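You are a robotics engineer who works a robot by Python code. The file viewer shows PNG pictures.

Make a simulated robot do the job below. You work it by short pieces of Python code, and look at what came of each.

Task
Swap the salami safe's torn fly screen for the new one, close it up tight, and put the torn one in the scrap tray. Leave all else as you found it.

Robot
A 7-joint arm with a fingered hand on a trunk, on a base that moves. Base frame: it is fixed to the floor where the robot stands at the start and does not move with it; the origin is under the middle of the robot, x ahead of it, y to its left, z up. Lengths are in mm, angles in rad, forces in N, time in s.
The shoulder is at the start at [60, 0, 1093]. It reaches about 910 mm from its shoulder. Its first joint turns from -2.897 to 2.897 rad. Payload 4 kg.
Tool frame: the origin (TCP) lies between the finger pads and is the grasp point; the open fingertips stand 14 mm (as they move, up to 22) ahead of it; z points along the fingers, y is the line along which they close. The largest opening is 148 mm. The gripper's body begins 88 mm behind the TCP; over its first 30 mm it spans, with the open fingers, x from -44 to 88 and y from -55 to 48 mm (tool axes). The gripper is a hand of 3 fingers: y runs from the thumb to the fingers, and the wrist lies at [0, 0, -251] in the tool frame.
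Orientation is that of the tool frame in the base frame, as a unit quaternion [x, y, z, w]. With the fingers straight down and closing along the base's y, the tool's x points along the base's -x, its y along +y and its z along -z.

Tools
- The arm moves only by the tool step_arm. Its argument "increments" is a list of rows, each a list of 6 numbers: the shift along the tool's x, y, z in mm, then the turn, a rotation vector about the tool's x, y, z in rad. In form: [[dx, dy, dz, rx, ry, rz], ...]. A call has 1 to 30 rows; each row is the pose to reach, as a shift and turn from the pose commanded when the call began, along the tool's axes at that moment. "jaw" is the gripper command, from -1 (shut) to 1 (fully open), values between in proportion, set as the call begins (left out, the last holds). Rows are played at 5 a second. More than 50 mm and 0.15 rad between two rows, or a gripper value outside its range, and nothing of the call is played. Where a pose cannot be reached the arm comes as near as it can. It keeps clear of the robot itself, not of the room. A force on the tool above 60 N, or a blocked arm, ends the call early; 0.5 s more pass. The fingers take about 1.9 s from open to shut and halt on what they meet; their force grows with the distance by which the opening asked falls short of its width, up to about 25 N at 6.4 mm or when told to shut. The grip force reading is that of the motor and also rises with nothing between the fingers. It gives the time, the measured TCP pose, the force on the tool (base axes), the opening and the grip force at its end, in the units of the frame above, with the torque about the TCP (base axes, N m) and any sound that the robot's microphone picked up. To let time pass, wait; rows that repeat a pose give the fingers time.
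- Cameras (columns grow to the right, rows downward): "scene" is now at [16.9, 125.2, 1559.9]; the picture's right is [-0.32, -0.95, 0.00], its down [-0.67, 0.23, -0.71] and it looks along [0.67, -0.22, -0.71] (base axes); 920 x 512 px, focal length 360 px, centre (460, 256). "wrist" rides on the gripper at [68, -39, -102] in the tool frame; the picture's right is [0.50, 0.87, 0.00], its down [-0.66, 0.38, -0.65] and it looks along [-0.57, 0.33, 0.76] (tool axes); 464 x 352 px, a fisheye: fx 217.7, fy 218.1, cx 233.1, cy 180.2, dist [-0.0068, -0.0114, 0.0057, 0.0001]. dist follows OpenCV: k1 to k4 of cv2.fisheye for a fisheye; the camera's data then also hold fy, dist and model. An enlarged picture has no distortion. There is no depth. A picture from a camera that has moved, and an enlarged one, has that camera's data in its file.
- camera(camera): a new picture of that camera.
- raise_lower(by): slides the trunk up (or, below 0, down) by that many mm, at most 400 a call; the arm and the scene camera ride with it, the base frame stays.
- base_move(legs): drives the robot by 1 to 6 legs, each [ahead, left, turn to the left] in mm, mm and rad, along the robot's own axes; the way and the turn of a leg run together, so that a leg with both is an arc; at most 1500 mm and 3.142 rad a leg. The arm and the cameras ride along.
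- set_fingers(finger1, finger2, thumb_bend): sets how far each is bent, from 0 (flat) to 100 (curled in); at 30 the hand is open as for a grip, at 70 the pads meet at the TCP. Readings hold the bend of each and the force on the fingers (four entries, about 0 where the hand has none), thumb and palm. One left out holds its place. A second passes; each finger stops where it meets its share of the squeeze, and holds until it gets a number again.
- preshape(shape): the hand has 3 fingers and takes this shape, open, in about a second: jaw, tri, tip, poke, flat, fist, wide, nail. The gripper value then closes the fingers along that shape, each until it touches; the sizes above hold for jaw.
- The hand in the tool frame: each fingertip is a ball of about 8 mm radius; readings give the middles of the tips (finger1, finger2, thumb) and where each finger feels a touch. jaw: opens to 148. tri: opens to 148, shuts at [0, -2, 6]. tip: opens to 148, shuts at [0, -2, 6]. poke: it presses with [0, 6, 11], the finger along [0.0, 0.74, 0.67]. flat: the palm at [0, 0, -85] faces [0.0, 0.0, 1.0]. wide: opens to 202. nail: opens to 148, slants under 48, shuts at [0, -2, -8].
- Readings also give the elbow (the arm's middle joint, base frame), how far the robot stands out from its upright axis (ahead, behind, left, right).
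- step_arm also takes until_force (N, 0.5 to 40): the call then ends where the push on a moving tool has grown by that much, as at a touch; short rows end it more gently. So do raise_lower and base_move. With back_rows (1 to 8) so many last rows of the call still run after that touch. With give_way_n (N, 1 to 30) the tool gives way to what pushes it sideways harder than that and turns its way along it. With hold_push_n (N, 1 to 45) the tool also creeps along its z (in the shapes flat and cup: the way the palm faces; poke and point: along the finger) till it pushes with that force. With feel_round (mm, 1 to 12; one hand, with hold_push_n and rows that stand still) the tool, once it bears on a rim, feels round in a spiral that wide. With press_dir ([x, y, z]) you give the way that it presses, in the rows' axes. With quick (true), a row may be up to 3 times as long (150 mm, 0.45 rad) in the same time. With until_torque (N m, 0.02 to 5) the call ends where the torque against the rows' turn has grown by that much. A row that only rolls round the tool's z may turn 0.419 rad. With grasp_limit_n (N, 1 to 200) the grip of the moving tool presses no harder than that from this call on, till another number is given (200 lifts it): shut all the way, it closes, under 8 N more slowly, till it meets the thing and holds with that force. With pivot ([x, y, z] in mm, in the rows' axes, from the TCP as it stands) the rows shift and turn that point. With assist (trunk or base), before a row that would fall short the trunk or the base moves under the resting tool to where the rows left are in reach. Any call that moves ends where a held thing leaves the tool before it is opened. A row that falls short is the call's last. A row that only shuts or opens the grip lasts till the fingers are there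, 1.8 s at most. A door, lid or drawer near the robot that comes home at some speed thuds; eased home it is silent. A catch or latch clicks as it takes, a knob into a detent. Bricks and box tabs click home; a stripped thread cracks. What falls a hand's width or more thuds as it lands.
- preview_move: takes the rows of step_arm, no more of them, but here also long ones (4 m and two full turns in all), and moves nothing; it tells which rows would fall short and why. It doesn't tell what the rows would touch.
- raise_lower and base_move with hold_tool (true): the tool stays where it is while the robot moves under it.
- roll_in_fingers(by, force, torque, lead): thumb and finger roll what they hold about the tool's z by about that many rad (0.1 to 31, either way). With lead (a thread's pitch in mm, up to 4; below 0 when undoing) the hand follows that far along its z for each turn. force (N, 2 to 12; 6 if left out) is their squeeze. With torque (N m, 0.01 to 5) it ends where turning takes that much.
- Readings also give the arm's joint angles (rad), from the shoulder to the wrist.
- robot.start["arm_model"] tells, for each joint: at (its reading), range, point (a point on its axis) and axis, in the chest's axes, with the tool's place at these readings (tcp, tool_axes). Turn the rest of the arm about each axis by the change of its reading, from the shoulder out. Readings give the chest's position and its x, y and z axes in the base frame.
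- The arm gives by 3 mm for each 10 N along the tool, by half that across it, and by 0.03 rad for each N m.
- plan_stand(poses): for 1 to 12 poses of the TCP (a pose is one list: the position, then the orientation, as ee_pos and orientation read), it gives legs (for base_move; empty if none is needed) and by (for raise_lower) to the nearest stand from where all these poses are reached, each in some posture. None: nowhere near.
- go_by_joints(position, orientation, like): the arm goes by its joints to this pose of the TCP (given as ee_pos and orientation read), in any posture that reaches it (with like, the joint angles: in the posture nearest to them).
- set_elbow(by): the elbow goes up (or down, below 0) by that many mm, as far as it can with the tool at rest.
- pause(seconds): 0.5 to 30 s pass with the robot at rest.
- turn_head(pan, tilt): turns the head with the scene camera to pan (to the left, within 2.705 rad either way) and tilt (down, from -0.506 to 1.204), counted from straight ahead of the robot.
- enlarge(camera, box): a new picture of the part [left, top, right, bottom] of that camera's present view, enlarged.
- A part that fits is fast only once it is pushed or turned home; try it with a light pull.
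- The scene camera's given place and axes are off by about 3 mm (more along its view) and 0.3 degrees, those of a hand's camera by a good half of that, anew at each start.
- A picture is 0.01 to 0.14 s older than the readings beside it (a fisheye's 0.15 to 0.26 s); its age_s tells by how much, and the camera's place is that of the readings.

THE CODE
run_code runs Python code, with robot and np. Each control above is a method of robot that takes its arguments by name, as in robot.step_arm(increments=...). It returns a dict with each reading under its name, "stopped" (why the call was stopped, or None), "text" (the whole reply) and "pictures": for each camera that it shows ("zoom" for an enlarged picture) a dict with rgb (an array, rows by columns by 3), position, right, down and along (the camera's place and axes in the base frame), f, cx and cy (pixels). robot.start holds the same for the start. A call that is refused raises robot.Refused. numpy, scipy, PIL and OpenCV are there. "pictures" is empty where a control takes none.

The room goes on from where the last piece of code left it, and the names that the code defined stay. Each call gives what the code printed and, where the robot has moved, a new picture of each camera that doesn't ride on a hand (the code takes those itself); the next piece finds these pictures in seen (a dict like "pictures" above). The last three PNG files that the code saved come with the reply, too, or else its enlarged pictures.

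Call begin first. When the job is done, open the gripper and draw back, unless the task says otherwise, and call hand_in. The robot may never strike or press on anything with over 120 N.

Request:
begin()

```text
The code runs in /workdir/runs/start0.
time: 0.0
ee_pos: [266.8, -213.2, 1144.5]
orientation: [0.0, 1.0, 0.0, 0.0]
wrist_force: [0.3, 0.1, -0.4]
wrist_torque: [-0.04, 0.02, 0.01]
width: 147.9
grasp_force: 0.2
shape: jaw
bend: [30.0, 30.0, 30.0]
finger forces: [0.0, 0.1, 0.0, 0.1, 0.0, 0.0]
fingertips: [[71.3, 40.5, 6.2], [-70.9, 40.4, 5.6], [-0.1, -81.5, 6.2]]
joint angles: [-0.072, -0.265, -0.712, 1.976, -0.175, 1.372, -2.157]
elbow: [2.1, -26.4, 1425.3]
trunk travel left (down, up): [-528.0, 62.0]
robot x, y, heading: [0.5, 3.6, 0.001]
stands out: [350.0, 285.0, 316.0, 304.0]
chest position: [1.3, 0.2, 1092.0]
chest axes: [[1.0, 0.0, 0.0], [0.0, 1.0, 0.0], [0.0, 0.0, 1.0]]
head pan, tilt: [-0.323, 0.787]
at 0 s; pictures: scene
```

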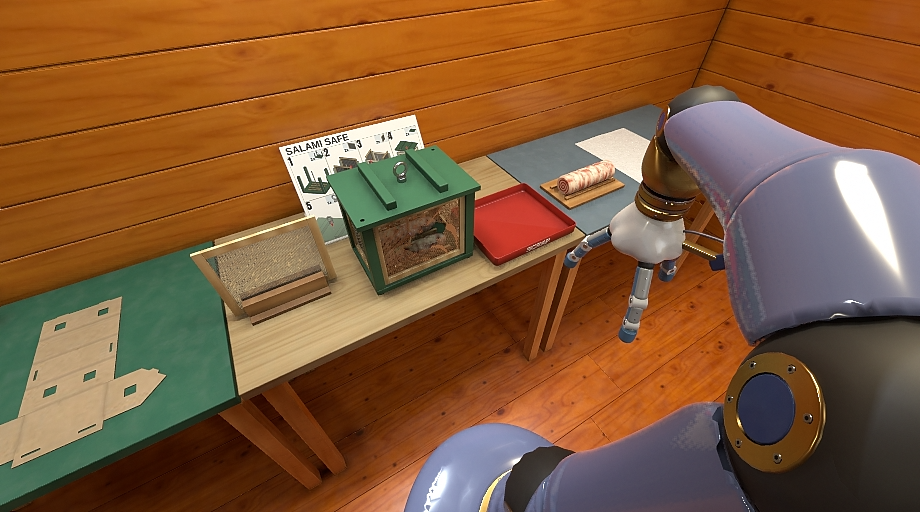

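```python
print(robot.start.keys())
print(robot.start['arm_model'])
from PIL import Image
def save(p,name):
    Image.fromarray(p['rgb']).save(name)
r=robot.enlarge(camera='scene',box=[270,100,500,300]); save(r['pictures']['zoom'],'a.png')
print(r['text'])
r=robot.enlarge(camera='scene',box=[180,200,360,340]); save(r['pictures']['zoom'],'b.png')
r=robot.enlarge(camera='scene',box=[270,105,430,245]); save(r['pictures']['zoom'],'c.png')
```

```text
dict_keys(['stopped', 'text', 'time', 'ee_pos', 'orientation', 'wrist_force', 'wrist_torque', 'width', 'grasp_force', 'shape', 'bend', 'finger forces', 'fingertips', 'joint angles', 'elbow', 'trunk travel left (down, up)', 'robot x, y, heading', 'stands out', 'chest position', 'chest axes', 'head pan, tilt', 'pictures', 'arm_model'])
{'at': [-0.07226, -0.26442, -0.71192, 1.97554, -0.17506, 1.37131, -2.15793], 'range': [[-2.86234, 2.86234], [-1.46608, 2.05949], [-2.56563, 2.56563], [0.03491, 2.56563], [-2.86234, 2.86234], [-2.00713, 2.00713], [-3.00197, 3.00197]], 'point': [[60.0, 0.0, -161.7], [60.0, 0.0, 0.2], [33.7, -1.9, 97.7], [0.6, -28.2, 332.3], [87.5, -93.7, 347.0], [266.9, -213.1, 303.5], [266.9, -213.1, 233.5]], 'axis': [[0.0, 0.0, -1.0], [-0.0721, 0.9974, 0.0], [-0.2607, -0.0189, 0.9652], [0.5743, 0.8006, 0.1708], [0.816, -0.543, -0.1982], [0.554, 0.8325, 0.0001], [0.0, 0.0001, -1.0]], 'slides': [False, False, False, False, False, False, False], 'tcp': [266.9, -213.1, 52.8], 'tool_axes': [[-1.0, 0.0001, 0.0], [0.0001, 1.0, 0.0001], [0.0, 0.0001, -1.0]]}
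2.56 times; it has an f, cx and cy of its own
at 0 s; pictures: a.png, b.png, c.png
```

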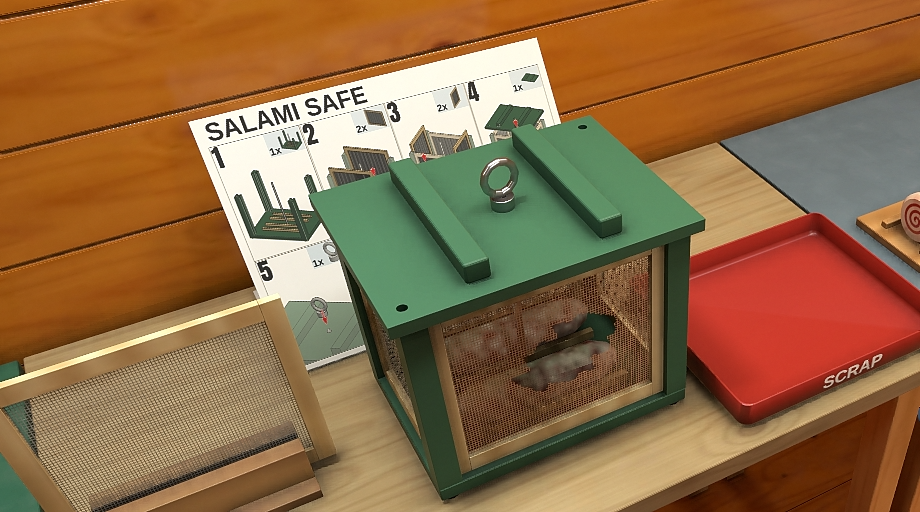

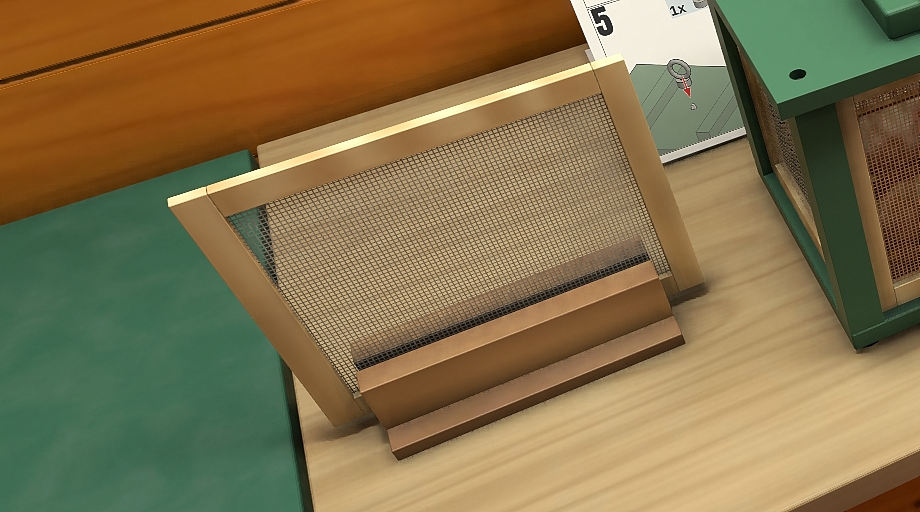

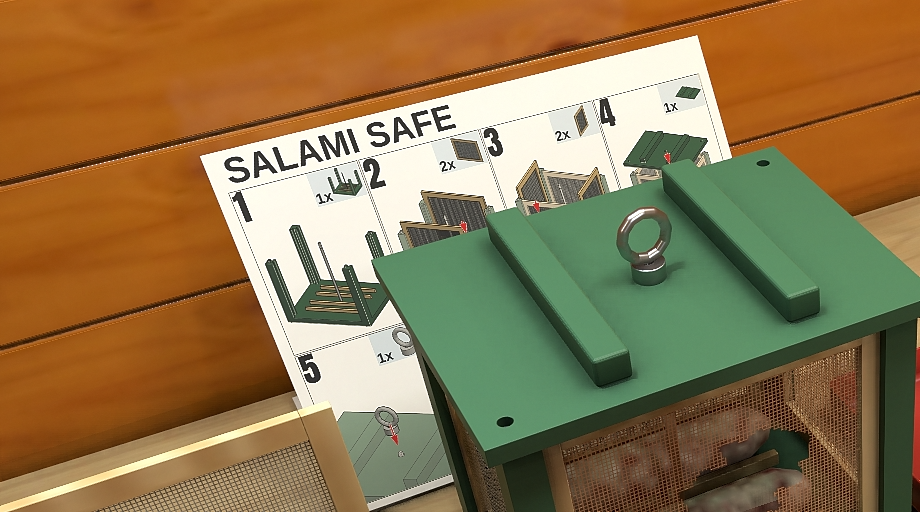

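```python
import pickle, cv2
from scipy.spatial.transform import Rotation as Rot
np.set_printoptions(precision=2,suppress=True,linewidth=160)
PICS={}
def keep(name,p):
    PICS[name]=p; Image.fromarray(p['rgb']).save(name+'.png'); return p
def ray(p,u,v):
    if 'dist' in p and p.get('dist') is not None and np.any(p['dist']):
        K=np.array([[p['f'],0,p['cx']],[0,p.get('fy',p['f']),p['cy']],[0,0,1.]])
        xy=cv2.fisheye.undistortPoints(np.array([[[u,v]]],float),K,np.array(p['dist'],float))[0,0]
    else: xy=((u-p['cx'])/p['f'],(v-p['cy'])/p.get('fy',p['f']))
    d=np.array(p['along'])+xy[0]*np.array(p['right'])+xy[1]*np.array(p['down'])
    return np.array(p['position'],float),d/np.linalg.norm(d)
def onz(p,u,v,z):
    if isinstance(p,str): p=PICS[p]
    o,d=ray(p,u,v); return o+d*(z-o[2])/d[2]
def tri(*obs):
    A=np.zeros((3,3));b=np.zeros(3);rs=[]
    for n,u,v in obs:
        o,d=ray(PICS[n],u,v);M=np.eye(3)-np.outer(d,d);A+=M;b+=M@o;rs.append((o,M))
    X=np.linalg.solve(A,b)
    return X,[round(float(np.linalg.norm(M@(X-o))),1) for o,M in rs]
def proj(p,X):
    if isinstance(p,str): p=PICS[p]
    d=np.array(X,float)-np.array(p['position'])
    c=np.array([d@np.array(p['right']),d@np.array(p['down']),d@np.array(p['along'])])
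    if 'dist' in p and p.get('dist') is not None and np.any(p['dist']):
        K=np.array([[p['f'],0,p['cx']],[0,p.get('fy',p['f']),p['cy']],[0,0,1.]])
        return cv2.fisheye.projectPoints(c.reshape(1,1,3),np.zeros(3),np.zeros(3),K,np.array(p['dist'],float))[0][0,0]
    return np.array([p['cx']+p['f']*c[0]/c[2],p['cy']+p.get('fy',p['f'])*c[1]/c[2]])
def zoom(name,box,cam='scene'):
    r=robot.enlarge(camera=cam,box=[int(round(b)) for b in box]); return keep(name,r['pictures']['zoom'])
def shot(name,cam='scene'):
    r=robot.camera(camera=cam); return keep(name,r['pictures'][cam])
shot('s0')
zoom('z0',[270,100,500,300])
print({k:v for k,v in PICS['z0'].items() if k!='rgb'})
print({k:v for k,v in PICS['s0'].items() if k!='rgb'})
r=robot.base_move(legs=[[0,250,0]]); print(r['text'])
r=robot.turn_head(pan=-0.4,tilt=0.65)
shot('s1')
```

```text
{'position': array([  16.9,  125.2, 1559.9]), 'right': array([-0.32, -0.95,  0.  ]), 'down': array([-0.67,  0.23, -0.71]), 'along': array([ 0.67, -0.22, -0.71]), 'f': 920.4, 'cx': 652.0, 'cy': 399.4, 'age_s': 0.045}
{'position': array([  16.9,  125.2, 1559.9]), 'right': array([-0.32, -0.95,  0.  ]), 'down': array([-0.67,  0.23, -0.71]), 'along': array([ 0.67, -0.22, -0.71]), 'f': 359.5, 'cx': 460.0, 'cy': 256.0, 'age_s': 0.045}
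time: 2.2
ee_pos: [266.6, 37.7, 1144.8]
orientation: [0.0, 1.0, 0.0, 0.0]
wrist_force: [0.2, -0.7, -0.1]
wrist_torque: [0.03, -0.06, -0.01]
width: 147.9
grasp_force: 0.1
shape: jaw
bend: [30.0, 30.0, 30.0]
finger forces: [0.0, 0.0, 0.0, 0.0, 0.0, 0.0]
fingertips: [[71.3, 40.5, 6.2], [-70.9, 40.4, 5.6], [-0.1, -81.5, 6.2]]
joint angles: [-0.072, -0.265, -0.712, 1.976, -0.175, 1.372, -2.157]
elbow: [-2.1, 219.2, 1423.5]
trunk travel left (down, up): [-528.0, 62.0]
robot x, y, heading: [-2.0, 248.3, 0.001]
stands out: [350.0, 285.0, 316.0, 304.0]
chest position: [-0.1, 251.0, 1093.3]
chest axes: [[1.0, 0.0, 0.0], [0.0, 1.0, 0.0003], [0.0, -0.0003, 1.0]]
head pan, tilt: [-0.323, 0.787]
at 3 s; pictures: scene, s0.png, z0.png, s1.png
```

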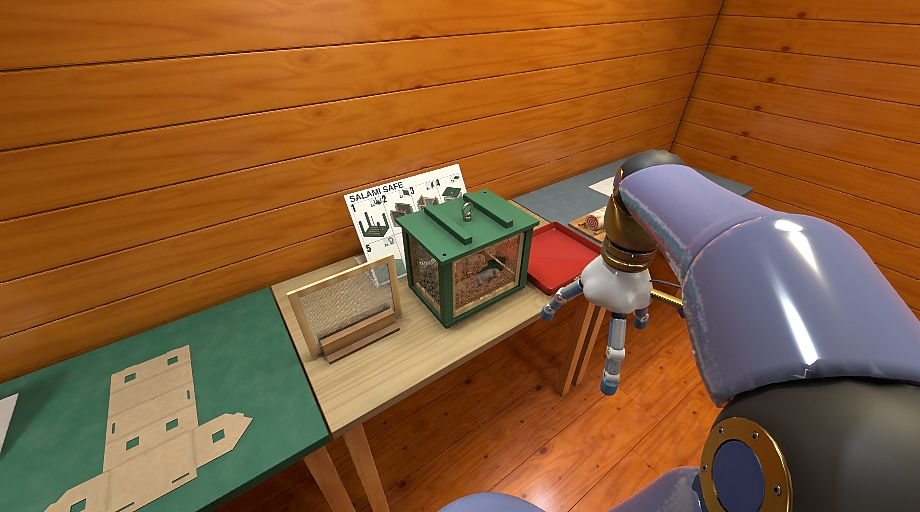

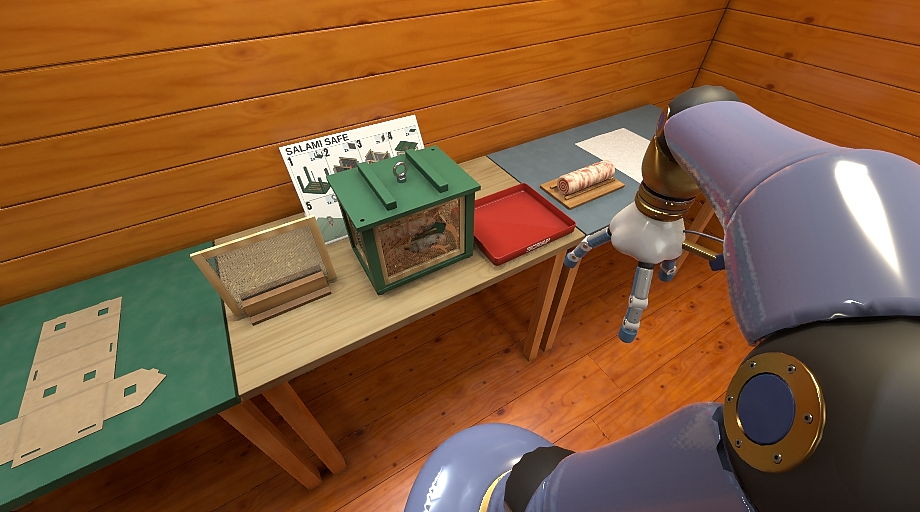

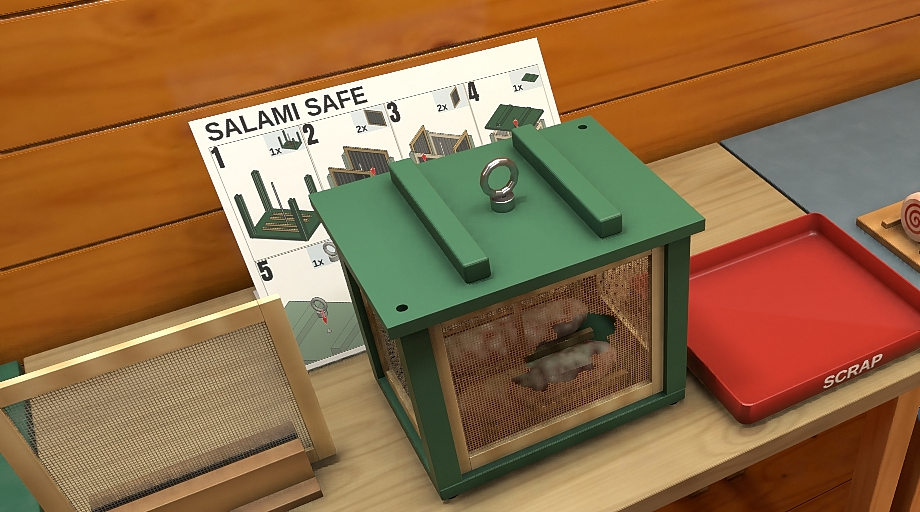

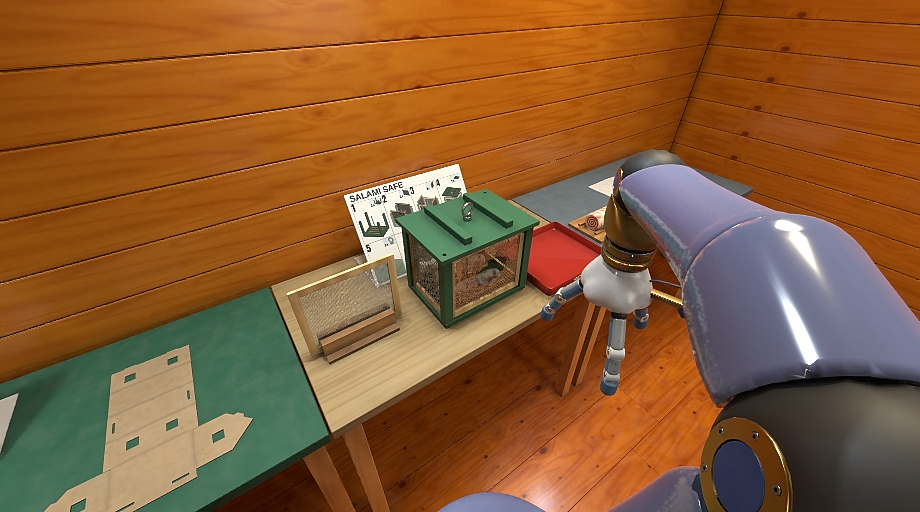

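```python
zoom('z1',[340,150,600,340])
zoom('z1b',[270,230,450,380])
print({k:(np.round(v,4).tolist() if k!='rgb' else 0) for k,v in PICS['z1'].items() })
```

```text
{'position': [19.9, 367.4, 1571.6], 'right': [-0.3886, -0.9214, 0.0], 'down': [-0.5561, 0.2345, -0.7973], 'along': [0.7347, -0.3098, -0.6036], 'f': 968.8, 'cx': 433.1, 'cy': 285.6, 'age_s': 0.047, 'rgb': 0}
at 3 s; pictures: z1.png, z1b.png
```

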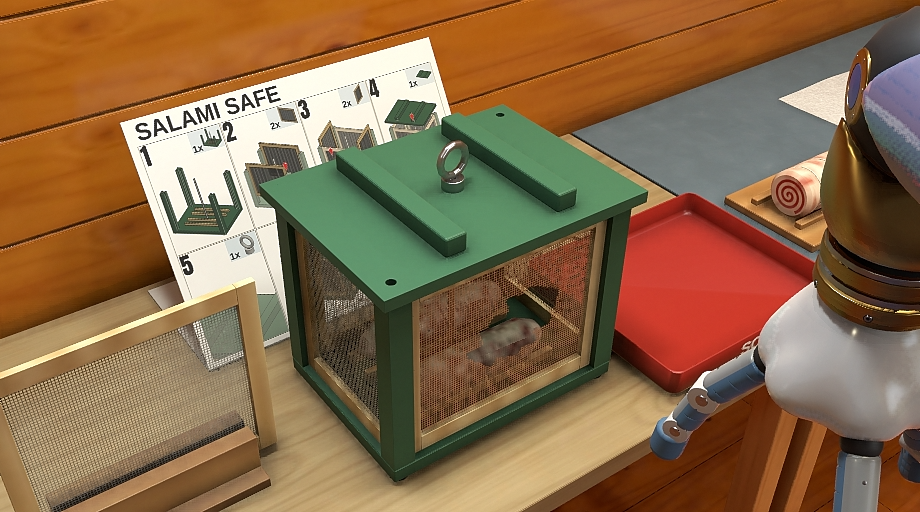

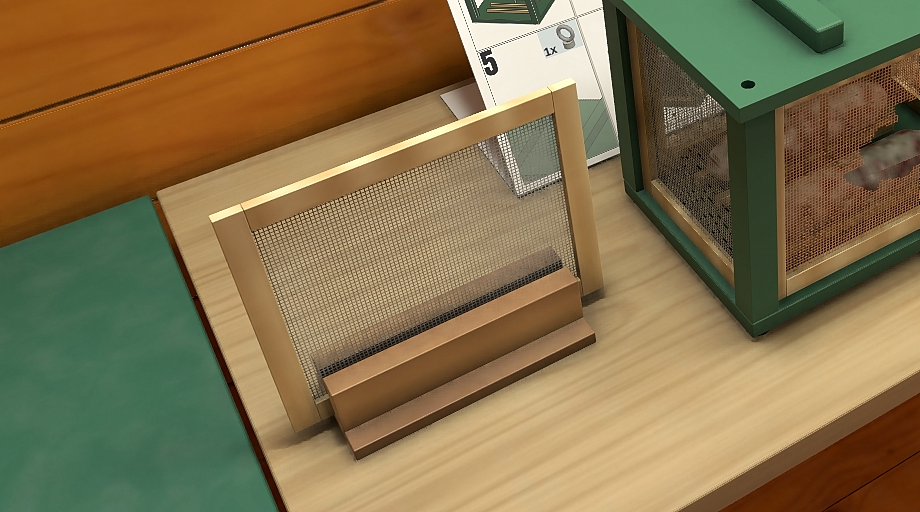

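```python
pts={'lidFL':((387,328),(383,303)),'lidFR':((706,220),(648,191)),'lidBL':((310,194),(260,185)),'lidBR':((588,115),(504,104)),
'holeFL':((402,308),(391,282)),'holeBR':((583,127),(500,115)),'ring':((499,177),(453,158)),'baseFL':((443,500),(396,481)),
'sheetTL':((189,122),(121,123)),'sheetTR':((537,38),(429,37)),'newTR':((279,295),(253,279)),'tableBR':((720,143),(571,134)),
'trayBR':((818,213),(692,193)),'trayFL':((746,407),(675,376))}
for k,(a,b) in pts.items(): print(k,*tri(('z0',*a),('z1',*b)))
for k,(a,b) in {'newTL':((190,254),(209,217)),'rackFL':((252,324),(357,459)),'rackFR':((331,293),(595,340)),'tableBL':((215,240),(157,192))}.items(): print(k,*tri(('s0',*a),('z1b',*b)))
print(tri(('s0',240,395),('s1',331,433)))
```

```text
lidFL [ 649.02  149.64 1050.52] [0.7, 0.7]
lidFR [ 714.26 -163.53 1051.26] [0.7, 0.7]
lidBL [ 884.47  197.36 1049.45] [0.2, 0.2]
lidBR [ 932.56 -106.87 1060.23] [0.0, 0.0]
holeFL [ 669.92  133.93 1053.16] [0.3, 0.3]
holeBR [ 925.3   -98.61 1051.03] [0.1, 0.1]
ring [ 795.01   18.79 1087.49] [0.9, 0.9]
baseFL [657.   140.24 807.21] [0.2, 0.2]
sheetTL [1051.74  310.76 1062.74] [0.3, 0.3]
sheetTR [1138.82  -98.65 1062.98] [0.7, 0.7]
newTR [ 759.71  239.55 1025.78] [0.0, 0.0]
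tableBR [1270.02 -411.82  790.08] [0.4, 0.4]
trayBR [ 971.92 -437.68  837.61] [0.0, 0.0]
trayFL [ 664.91 -202.68  825.76] [0.5, 0.5]
newTL [ 707.62  494.21 1025.39] [0.4, 0.4]
rackFL [663.72 453.11 806.53] [2.0, 2.0]
rackFR [708.6  260.14 802.49] [0.4, 0.4]
tableBL [1055.08  592.28  792.59] [0.4, 0.4]
(array([493.65, 474.98, 785.22]), [0.2, 0.2])
at 3 s; pictures: none, as the robot has not moved
```

```python
TH=np.radians(11.8)
RT=Rot.from_euler('z',TH).as_matrix()
def T(p): return RT.T@np.array(p,float)
def B(p): return RT@np.array(p,float)
LAST={}
def call(name,**k):
    global LAST
    r=getattr(robot,name)(**k)
    if 'ee_pos' in r: LAST=r
    return r
def st(r=None):
    r=r or LAST
    R=Rot.from_quat(r['orientation']).as_matrix()
    print('t',r['time'],'T',T(r['ee_pos']),'y',T(R[:,1]).round(3).tolist(),'z',T(R[:,2]).round(3).tolist(),'F',T(r['wrist_force']),'M',T(r['wrist_torque']),'w',r['width'],'g',r['grasp_force'],'stop',r['stopped'], [l for l in r['text'].split('\n') if 'sound' in l.lower() or 'heard' in l.lower()])
def base_to(ex,ey,hd=None,**k):
    hd=TH if hd is None else hd
    c=np.array(LAST['chest position']); ax=np.array(LAST['chest axes']); h=np.arctan2(ax[0][1],ax[0][0])
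    d=B([ex,ey,0])-c; d=Rot.from_euler('z',-h).apply(d)
    legs=[[float(d[0]),float(d[1]),0.]]
    if abs(hd-h)>0.01: legs.append([0,0,float(hd-h)])
    r=call('base_move',legs=legs,**k); print('base',T(r['chest position']),r['robot x, y, heading'],r['stopped']); return r
call('raise_lower',by=60); st()
base_to(130,-150)
r=call('turn_head',pan=-0.1,tilt=0.8)
print(r['text'])
shot('s2'); zoom('z2',[330,100,630,320]); 
```

```text
t 4.6 T [ 267.71  -18.33 1205.8 ] y [0.204, 0.979, 0.0] z [0.0, 0.0, -1.0] F [-0.27  0.16  0.5 ] M [-0.03 -0.03 -0.01] w 147.9 g 0.1 stop None []
base [ 129.47 -147.49 1152.8 ] [158.0, -121.6, 0.206] None
time: 9.1
ee_pos: [460.7, -273.1, 1206.0]
orientation: [-0.1, 0.995, 0.001, 0.0]
wrist_force: [-0.4, -0.5, -0.6]
wrist_torque: [0.01, -0.02, 0.0]
width: 147.9
grasp_force: 0.1
shape: jaw
bend: [30.0, 30.0, 30.0]
finger forces: [0.1, 0.0, 0.0, 0.0, 0.0, 0.1]
fingertips: [[71.3, 40.5, 6.2], [-70.9, 40.4, 5.6], [-0.1, -81.5, 6.2]]
joint angles: [-0.073, -0.265, -0.712, 1.976, -0.176, 1.372, -2.157]
elbow: [161.2, -148.3, 1486.7]
trunk travel left (down, up): [-588.0, 2.0]
robot x, y, heading: [158.0, -121.5, 0.204]
stands out: [349.0, 342.0, 327.0, 304.0]
chest position: [157.2, -118.6, 1152.5]
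chest axes: [[0.9799, 0.1996, 0.0], [-0.1996, 0.9799, 0.0], [0.0, 0.0, 1.0]]
head pan, tilt: [-0.099, 0.798]
at 9 s; pictures: scene, s2.png, z2.png
```

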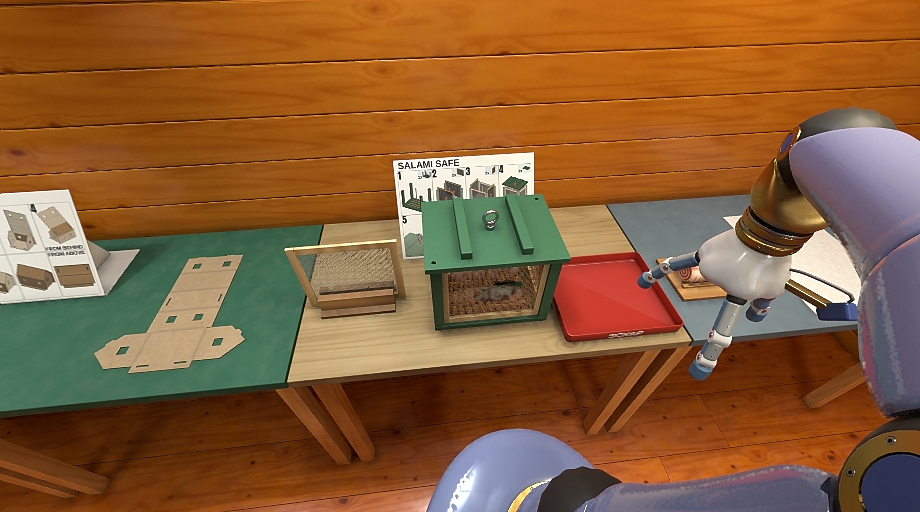

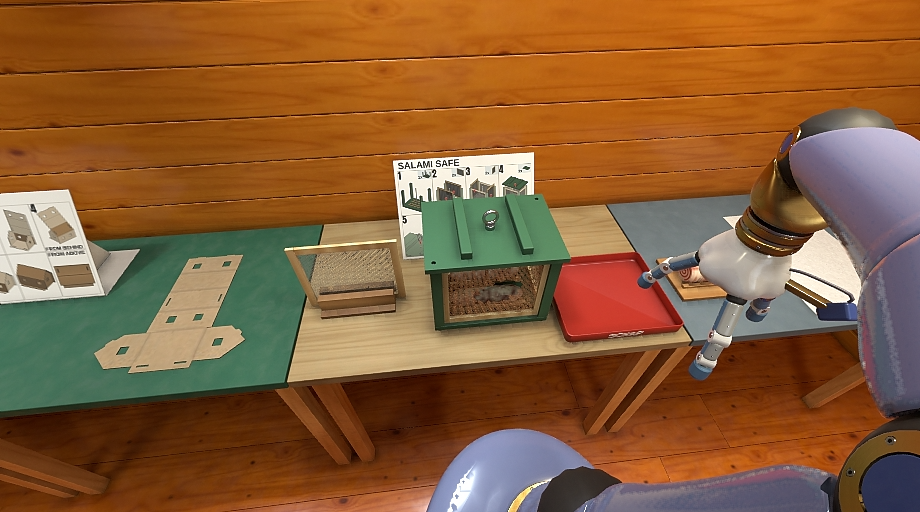

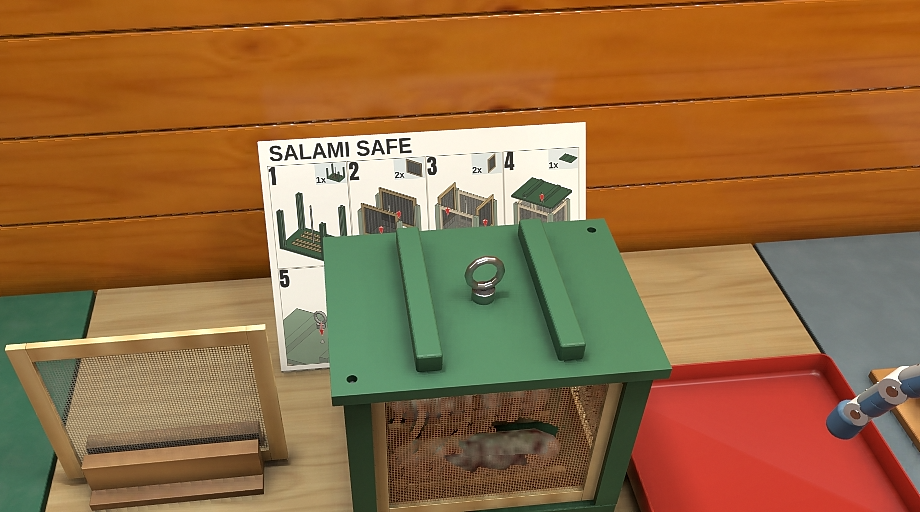

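```python
zoom('z2a',[415,185,575,280]); zoom('z2b',[385,145,545,235]); zoom('z2c',[415,245,575,340])
for k,uv in {'FL':(331,396),'FR':(671,370),'BL':(322,237),'BR':(603,219),'hFL':(351.5,379),'hBR':(591.5,230)}.items(): print(k,T(onz('z2',*uv,1051)))
```

```text
FL [ 667.2    16.32 1051.  ]
FR [ 666.8  -302.74 1051.  ]
BL [ 906.27   17.76 1051.  ]
BR [ 906.55 -301.49 1051.  ]
hFL [ 686.52   -3.42 1051.  ]
hBR [ 887.64 -283.24 1051.  ]
at 9 s; pictures: z2a.png, z2b.png, z2c.png
```

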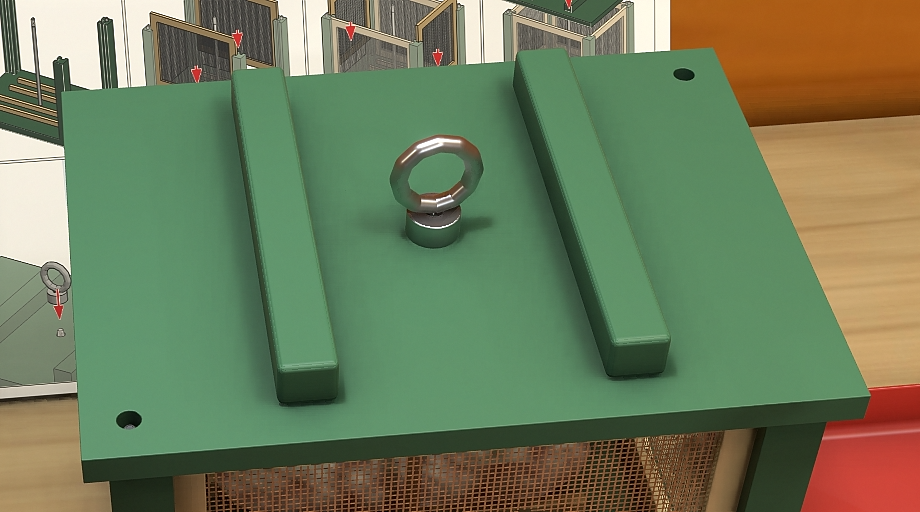

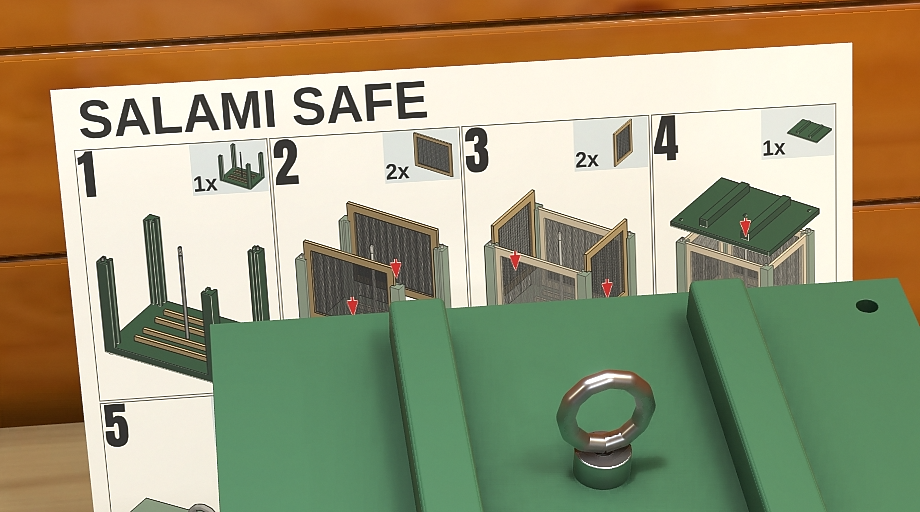

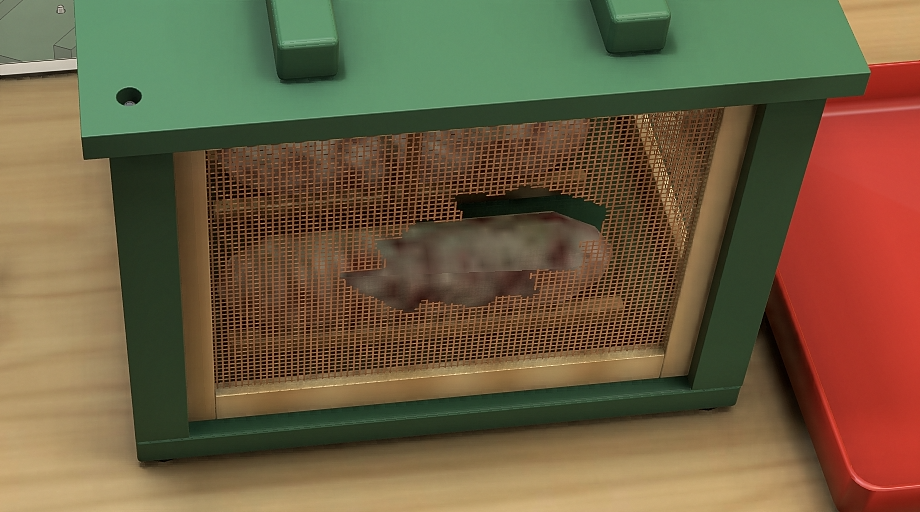

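```python
def onx(p,u,v,ex):
    if isinstance(p,str): p=PICS[p]
    o,d=ray(p,u,v); o=T(o); d=T(d); return o+d*(ex-o[0])/d[0]
def ony(p,u,v,ey):
    if isinstance(p,str): p=PICS[p]
    o,d=ray(p,u,v); o=T(o); d=T(d); return o+d*(ey-o[1])/d[1]
def oz(p,u,v,z): return T(onz(p,u,v,z))
for k,uv in {'b1 FL bottom':(279,404),'b1FR bot':(339,400),'b2FL bot':(607,378),'b2FR bot':(665,374),'hFL':(128.5,419.5),'hBR':(683.5,74.5),'nut base front':(433,247),'FL':(82,460),'FR':(870,397),'BL':(62,92),'BR':(713,48)}.items(): print(k,oz('z2a',*uv,1051))
x=oz('z2a',279,404,1051)[0]
print('batten top',onx('z2a',277,368,x),onx('z2a',337,364,x),onx('z2a',612,343,x))
print('lid bottom',onx('z2a',83,482,667))
print('ring',[onx('z2a',*uv,787) for uv in [(390,178),(484,168),(440,135),(437,173),(406,218),(461,216),(405,233),(460,233)]])
print('nut top front',onx('z2a',434,228,775))
print('posts',[onx('z2c',*uv,675) for uv in [(109,160),(173,155),(136,442),(190,436),(768,105),(826,101),(692,390),(741,386),(137,461),(736,405)]])
print('frame',[onx('z2c',*uv,684) for uv in [(204,152),(216,385),(216,418),(664,350),(724,108)]])
print('new',[tri(('z2',*a),('z1b',*b))[0]@RT for a,b in [((6,347),(209,218)),((265,326),(573,82)),((92,507),(357,459)),((263,490),(595,340))]])
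```

```text
b1 FL bottom [ 688.76  -64.74 1051.  ]
b1FR bot [ 688.45  -89.19 1051.  ]
b2FL bot [ 689.38 -200.13 1051.  ]
b2FR bot [ 689.15 -224.35 1051.  ]
hFL [ 686.5    -3.69 1051.  ]
hBR [ 887.62 -283.19 1051.  ]
nut base front [ 776.45 -142.21 1051.  ]
FL [ 666.54   15.69 1051.  ]
FR [ 667.62 -303.97 1051.  ]
BL [ 905.11   16.6  1051.  ]
BR [ 907.22 -303.06 1051.  ]
batten top [ 688.76  -63.88 1071.81] [ 688.76  -87.91 1071.54] [ 688.76 -199.4  1071.82]
lid bottom [ 667.     16.22 1037.44]
ring [array([ 787.  , -123.27, 1083.1 ]), array([ 787.  , -164.12, 1085.14]), array([ 787.  , -143.68, 1104.85]), array([ 787.  , -143.68, 1084.12]), array([ 787.  , -131.41, 1059.68]), array([ 787.  , -155.96, 1058.63]), array([ 787.  , -131.4 , 1050.94]), array([ 787.  , -156.22, 1048.66])]
nut top front [ 775.   -141.66 1063.36]
posts [array([ 675.  ,    6.15, 1026.35]), array([ 675.  ,  -19.9 , 1026.34]), array([675.  ,   5.47, 820.41]), array([675.  , -20.68, 821.43]), array([ 675.  , -267.88, 1028.43]), array([ 675.  , -292.73, 1028.1 ]), array([ 675.  , -268.29,  822.57]), array([ 675.  , -293.02,  822.26]), array([675.  ,   5.81, 803.78]), array([ 675.  , -293.4 ,  805.78])]
frame [array([ 684.  ,  -33.05, 1016.53]), array([684.  , -34.61, 849.07]), array([684.  , -34.05, 821.35]), array([ 684.  , -253.06,  845.66]), array([ 684.  , -253.3 , 1018.59])]
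new [array([ 788.26,  339.46, 1028.34]), array([ 790.47,   80.95, 1027.87]), array([745.39, 308.36, 802.86]), array([747.43, 110.51, 804.42])]
at 9 s; pictures: none, as the robot has not moved
```

```python
def jaw(v,n=3,**k):
    return call('step_arm',increments=[[0]*6]*n,jaw=v,**k)
for v in [0.5,0,-0.3,-0.5,-0.7,-0.85,-1]:
    r=jaw(v); print(v,r['width'],r['fingertips'],r['bend'],r['grasp_force'])
    if v==-0.7: zoom('h1',[620,200,880,400])
print(r['pictures'].keys())
shot('w0','wrist')
r=call('preshape',shape='tip')
for v in [0,-0.5,-0.7,-1]:
    r=jaw(v,5); print('tip',v,r['width'],r['fingertips'],r['bend'],r['grasp_force'])
    if v==-0.7: zoom('h2',[620,200,880,400])
r=call('preshape',shape='nail')
for v in [0,-0.5,-0.7,-1]:
    r=jaw(v,5); print('nail',v,r['width'],r['fingertips'],r['bend'],r['grasp_force'])
r=call('preshape',shape='wide')
for v in [1,0.5,0,-0.5,-0.7,-1]:
    r=jaw(v,5); print('wide',v,r['width'],r['fingertips'],r['bend'],r['grasp_force'])
r=call('preshape',shape='jaw')
print(r['text'])
```

```text
0.5 109.1 [[54.7, 31.4, 5.8], [-55.1, 32.1, 6.3], [0.5, -63.7, 6.1]] [40.0, 40.0, 41.0] 0.0
0 73.0 [[38.0, 22.4, 5.4], [-38.3, 21.7, 5.5], [-1.3, -45.5, 6.6]] [50.0, 50.0, 50.0] 0.0
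-0.3 50.8 [[28.4, 16.2, 6.0], [-28.2, 15.4, 6.3], [0.3, -34.3, 5.2]] [57.0, 57.0, 56.0] 0.0
-0.5 37.9 [[22.1, 12.9, 5.7], [-21.7, 12.4, 5.6], [-0.2, -26.5, 4.5]] [60.0, 60.0, 59.0] 0.0
-0.7 21.1 [[15.1, 8.9, 6.0], [-15.3, 9.1, 6.1], [0.2, -19.0, 6.1]] [64.0, 64.0, 64.0] 0.1
-0.85 9.6 [[12.1, 7.3, 5.9], [-11.5, 6.5, 5.9], [-0.2, -13.4, 6.0]] [67.0, 67.0, 68.0] 0.2
-1 0.1 [[4.6, 2.8, 4.6], [-5.0, 2.7, 5.1], [-0.1, -5.7, 3.8]] [71.0, 71.0, 70.0] 24.7
dict_keys([])
tip 0 73.7 [[37.7, 22.2, 5.8], [-38.8, 22.3, 6.2], [1.0, -45.0, 6.5]] [50.0, 50.0, 50.0] 0.2
tip -0.5 36.7 [[21.7, 12.7, 6.1], [-22.8, 13.0, 6.2], [0.0, -27.0, 6.3]] [60.0, 60.0, 60.0] 0.0
tip -0.7 22.0 [[16.1, 9.3, 6.7], [-16.2, 8.9, 6.2], [0.0, -19.2, 6.5]] [64.0, 64.0, 64.0] 0.1
tip -1 0.3 [[6.4, 3.6, 6.0], [-5.2, 4.0, 8.1], [-0.6, -5.5, 6.4]] [70.0, 70.0, 70.0] 24.4
nail 0 72.9 [[38.8, 21.3, 5.7], [-39.0, 22.0, 6.1], [0.3, -45.2, 6.0]] [50.0, 50.0, 50.0] 0.0
nail -0.5 37.5 [[22.7, 12.8, -8.0], [-23.2, 13.4, -7.9], [-0.4, -27.0, -7.5]] [64.0, 64.0, 53.0] 0.1
nail -0.7 21.7 [[16.5, 10.2, -8.4], [-16.1, 8.6, -8.2], [-0.5, -19.0, -8.5]] [70.0, 70.0, 57.0] 0.0
nail -1 0.0 [[5.2, 3.2, -8.2], [-5.0, 2.5, -9.2], [-0.1, -6.3, -9.3]] [75.0, 75.0, 84.0] 24.9
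wide 1 201.6 [[95.1, 54.6, -12.1], [-95.8, 55.2, -12.4], [0.1, -109.0, -13.0]] [5.0, 4.0, 0.0] 0.1
wide 0.5 149.4 [[71.7, 41.9, 4.6], [-72.1, 41.9, 4.6], [-0.2, -84.4, 4.3]] [29.0, 29.0, 30.0] 0.2
wide 0 100.2 [[51.2, 28.8, 6.1], [-49.7, 28.8, 5.8], [1.0, -57.8, 5.6]] [43.0, 43.0, 43.0] 0.0
wide -0.5 49.3 [[28.2, 15.9, 6.2], [-28.5, 17.1, 6.1], [0.0, -33.0, 5.6]] [57.0, 57.0, 56.0] 0.0
wide -0.7 31.6 [[20.0, 10.9, 6.0], [-19.6, 11.2, 6.3], [-0.3, -23.0, 5.9]] [62.0, 62.0, 62.0] 0.0
wide -1 0.0 [[5.3, 3.2, 5.8], [-4.8, 3.6, 5.4], [0.4, -4.0, 6.2]] [70.0, 71.0, 70.0] 24.9
time: 51.2
ee_pos: [460.7, -273.1, 1206.0]
orientation: [-0.1, 0.995, 0.001, 0.0]
wrist_force: [0.4, -0.1, -0.3]
wrist_torque: [0.0, 0.03, 0.0]
width: 140.6
grasp_force: 0.0
shape: jaw
bend: [34.0, 32.0, 32.0]
finger forces: [0.0, 0.1, 0.1, 0.0, 0.0, 0.0]
fingertips: [[65.1, 36.9, 9.3], [-67.2, 38.4, 7.7], [-0.7, -74.4, 9.2]]
joint angles: [-0.073, -0.265, -0.712, 1.976, -0.176, 1.372, -2.157]
elbow: [161.2, -148.3, 1486.7]
trunk travel left (down, up): [-588.0, 2.0]
robot x, y, heading: [158.0, -121.5, 0.204]
stands out: [346.0, 342.0, 327.0, 298.0]
chest position: [157.2, -118.6, 1152.5]
chest axes: [[0.9799, 0.1997, 0.0], [-0.1997, 0.9799, 0.0], [0.0, 0.0, 1.0]]
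head pan, tilt: [-0.099, 0.798]
at 51 s; pictures: scene, h1.png, w0.png, h2.png
```

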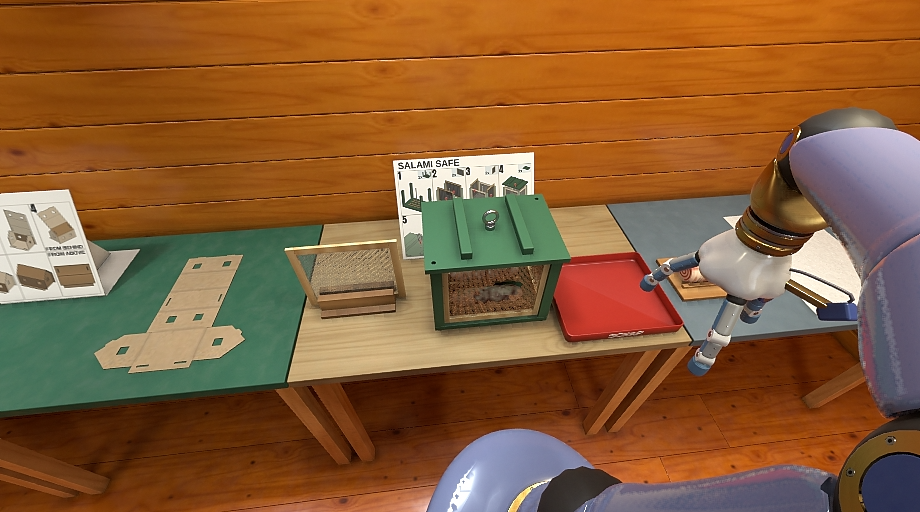

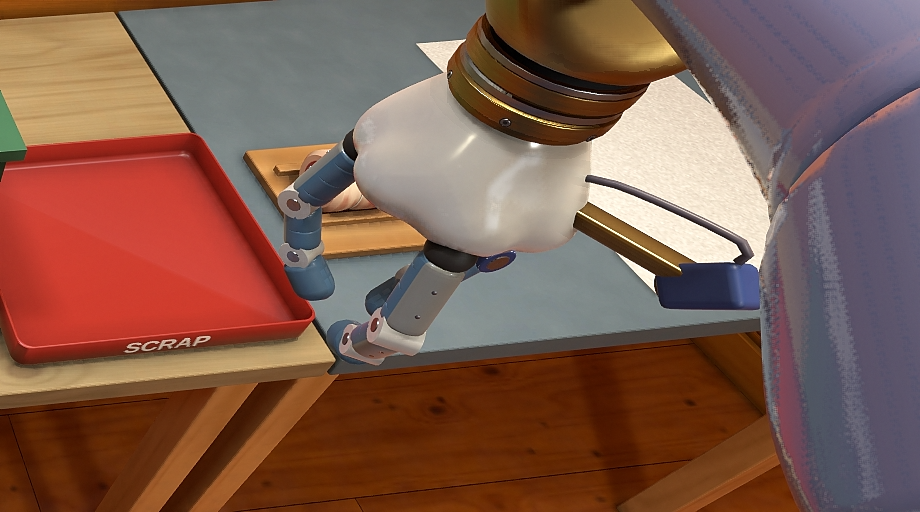

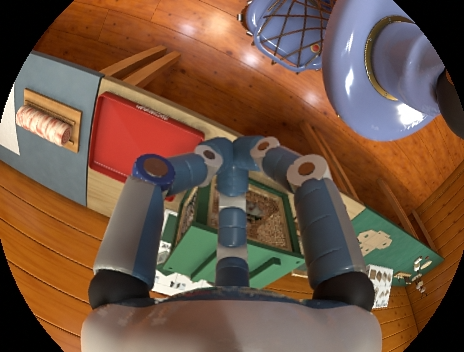

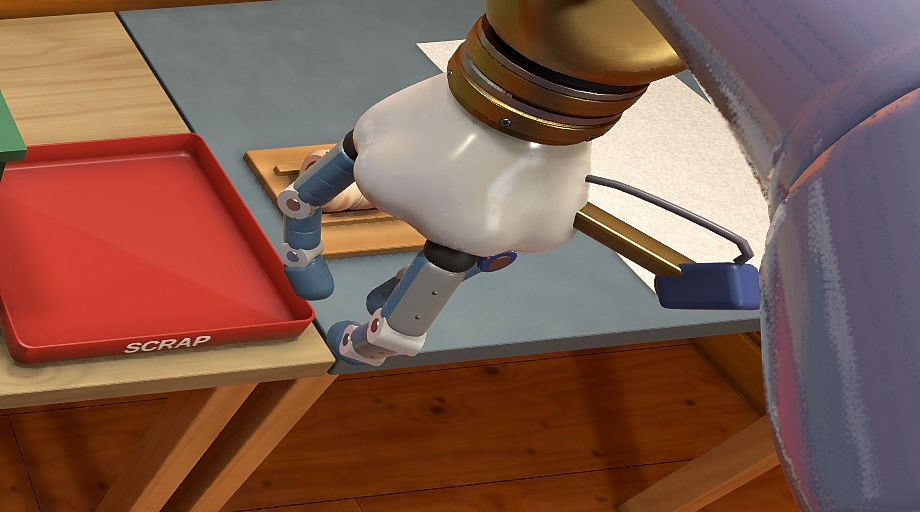

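```python
D0=np.diag([-1.,1,-1])
def RY(psi_deg,tilt=None):
    R=Rot.from_euler('z',psi_deg,degrees=True).as_matrix()@D0
    if tilt is not None: R=Rot.from_rotvec(np.radians(tilt)).as_matrix()@R
    return R   # table frame
def cur():
    return T(LAST['ee_pos']), RT.T@Rot.from_quat(LAST['orientation']).as_matrix()
def yaw():
    R=cur()[1]; return np.degrees(np.arctan2(-R[0,1],R[1,1]))
def rows_to(p,R=None,step=30,astep=0.12,p0=None,R0=None):
    a,b=cur(); p0=a if p0 is None else p0; R0=b if R0 is None else R0
    R=R0 if R is None else R
    d=R0.T@(np.array(p,float)-p0); rv=Rot.from_matrix(R0.T@R).as_rotvec()
    n=int(max(1,np.ceil(np.linalg.norm(d)/step),np.ceil(np.linalg.norm(rv)/astep)))
    return [list(map(float,np.r_[d,rv]*(i+1)/n)) for i in range(n)]
def mv(p,R=None,step=30,astep=0.12,show=True,fix=True,**k):
    for it in range(10):
        rows=rows_to(p,R,step,astep)
        if R is None: R=cur()[1]
        r=call('step_arm',increments=rows[:30],**k)
        k.pop('jaw',None)
        if r['stopped'] or len(rows)<=30: break
    if fix and not r['stopped']:
        a,b=cur()
        if np.linalg.norm(a-p)>0.7 or Rot.from_matrix(b.T@R).magnitude()>0.006:
            r=call('step_arm',increments=rows_to(p,R,step,astep)[:30],**k)
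    if show: st(); print('   q',r['joint angles'])
    return r
def prev(p,R=None):
    r=robot.preview_move(increments=rows_to(p,R,60,0.3)); print(r['text'])
jaw(1)
base_to(205,-150); st()
prev([740,-143,1200],RY(0))
```

```text
base [ 207.45 -149.79 1152.1 ] [231.3, -106.8, 0.199] None
t 53.7 T [ 471.99 -364.73 1204.7 ] y [0.006, 1.0, 0.002] z [0.0, 0.002, -1.0] F [0.4  0.43 1.3 ] M [ 0.03 -0.02  0.  ] w 146.6 g 0.0 stop None []
every row is in reach
fingertips at the last pose, as now bent (base frame): [[675.0, 38.0, 1194.0], [814.0, 67.0, 1194.0], [770.0, -68.0, 1196.0]]
at 54 s; pictures: scene
```

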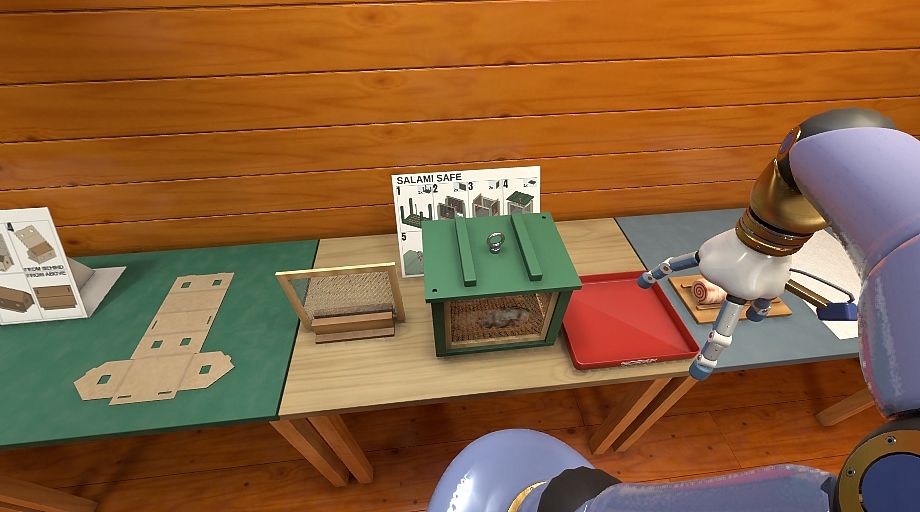

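```python
zoom('z3a',[420,205,590,305]); shot('s3')
mv([740,-143,1200],RY(0))
mv([787,-143,1150],RY(0))
def wshot(name):
    call('pause',seconds=0.5)
    p=shot(name,'wrist'); p['tool']=cur(); 
    Image.fromarray(p['rgb']).resize((928,704),Image.LANCZOS).save(name+'.png'); return p
def wzoom(name,X,half=50):
    p=robot.camera(camera='wrist')['pictures']['wrist']
    u,v=proj(p,B(X)); u=np.clip(u,half*1.32,464-half*1.32); v=np.clip(v,half,352-half)
    q=zoom(name,[u-half*1.318,v-half,u+half*1.318,v+half],'wrist'); q['tool']=cur(); return q
p=wshot('w1'); print({k:v for k,v in p.items() if k!='rgb'})
p=wzoom('w1z',[787,-143,1070],35); print({k:v for k,v in p.items() if k!='rgb'},p['rgb'].shape)
```

```text
t 57.1 T [ 738.94 -145.59 1202.1 ] y [-0.002, 1.0, -0.003] z [0.008, -0.003, -1.0] F [-0.22 -0.57 -0.2 ] M [-0.   -0.01  0.  ] w 146.6 g 0.0 stop None []
   q [-0.29, 0.356, -0.379, 1.36, 0.129, 1.443, -1.662]
t 58.9 T [ 788.26 -144.24 1150.2 ] y [-0.002, 1.0, 0.0] z [0.0, 0.0, -1.0] F [ 0.1  -0.02  0.6 ] M [ 0.01 -0.03 -0.02] w 146.6 g 0.1 stop None []
   q [-0.236, 0.536, -0.353, 1.246, 0.18, 1.391, -1.681]
{'position': array([ 743.7,  -32.1, 1252.4]), 'right': array([-0.67,  0.74, -0.  ]), 'down': array([0.56, 0.51, 0.65]), 'along': array([ 0.49,  0.44, -0.76]), 'f': 217.7, 'cx': 233.1, 'cy': 180.2, 'fy': 218.1, 'dist': array([-0.01, -0.01,  0.01,  0.  ]), 'model': 'fisheye', 'age_s': 0.255, 'tool': (array([ 788.67, -144.23, 1149.7 ]), array([[-1., -0.,  0.],
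       [-0.,  1.,  0.],
       [ 0.,  0., -1.]]))}
{'position': array([ 743.7,  -32.1, 1252.4]), 'right': array([-0.67,  0.74, -0.  ]), 'down': array([0.56, 0.51, 0.65]), 'along': array([ 0.49,  0.44, -0.76]), 'f': 983.7, 'cx': 219.7, 'cy': 564.8, 'age_s': 0.255, 'tool': (array([ 788.67, -144.23, 1149.7 ]), array([[-1., -0.,  0.],
       [-0.,  1.,  0.],
       [ 0.,  0., -1.]]))} (464, 464, 3)
at 59 s; pictures: scene, s3.png, w1.png, w1z.png
```

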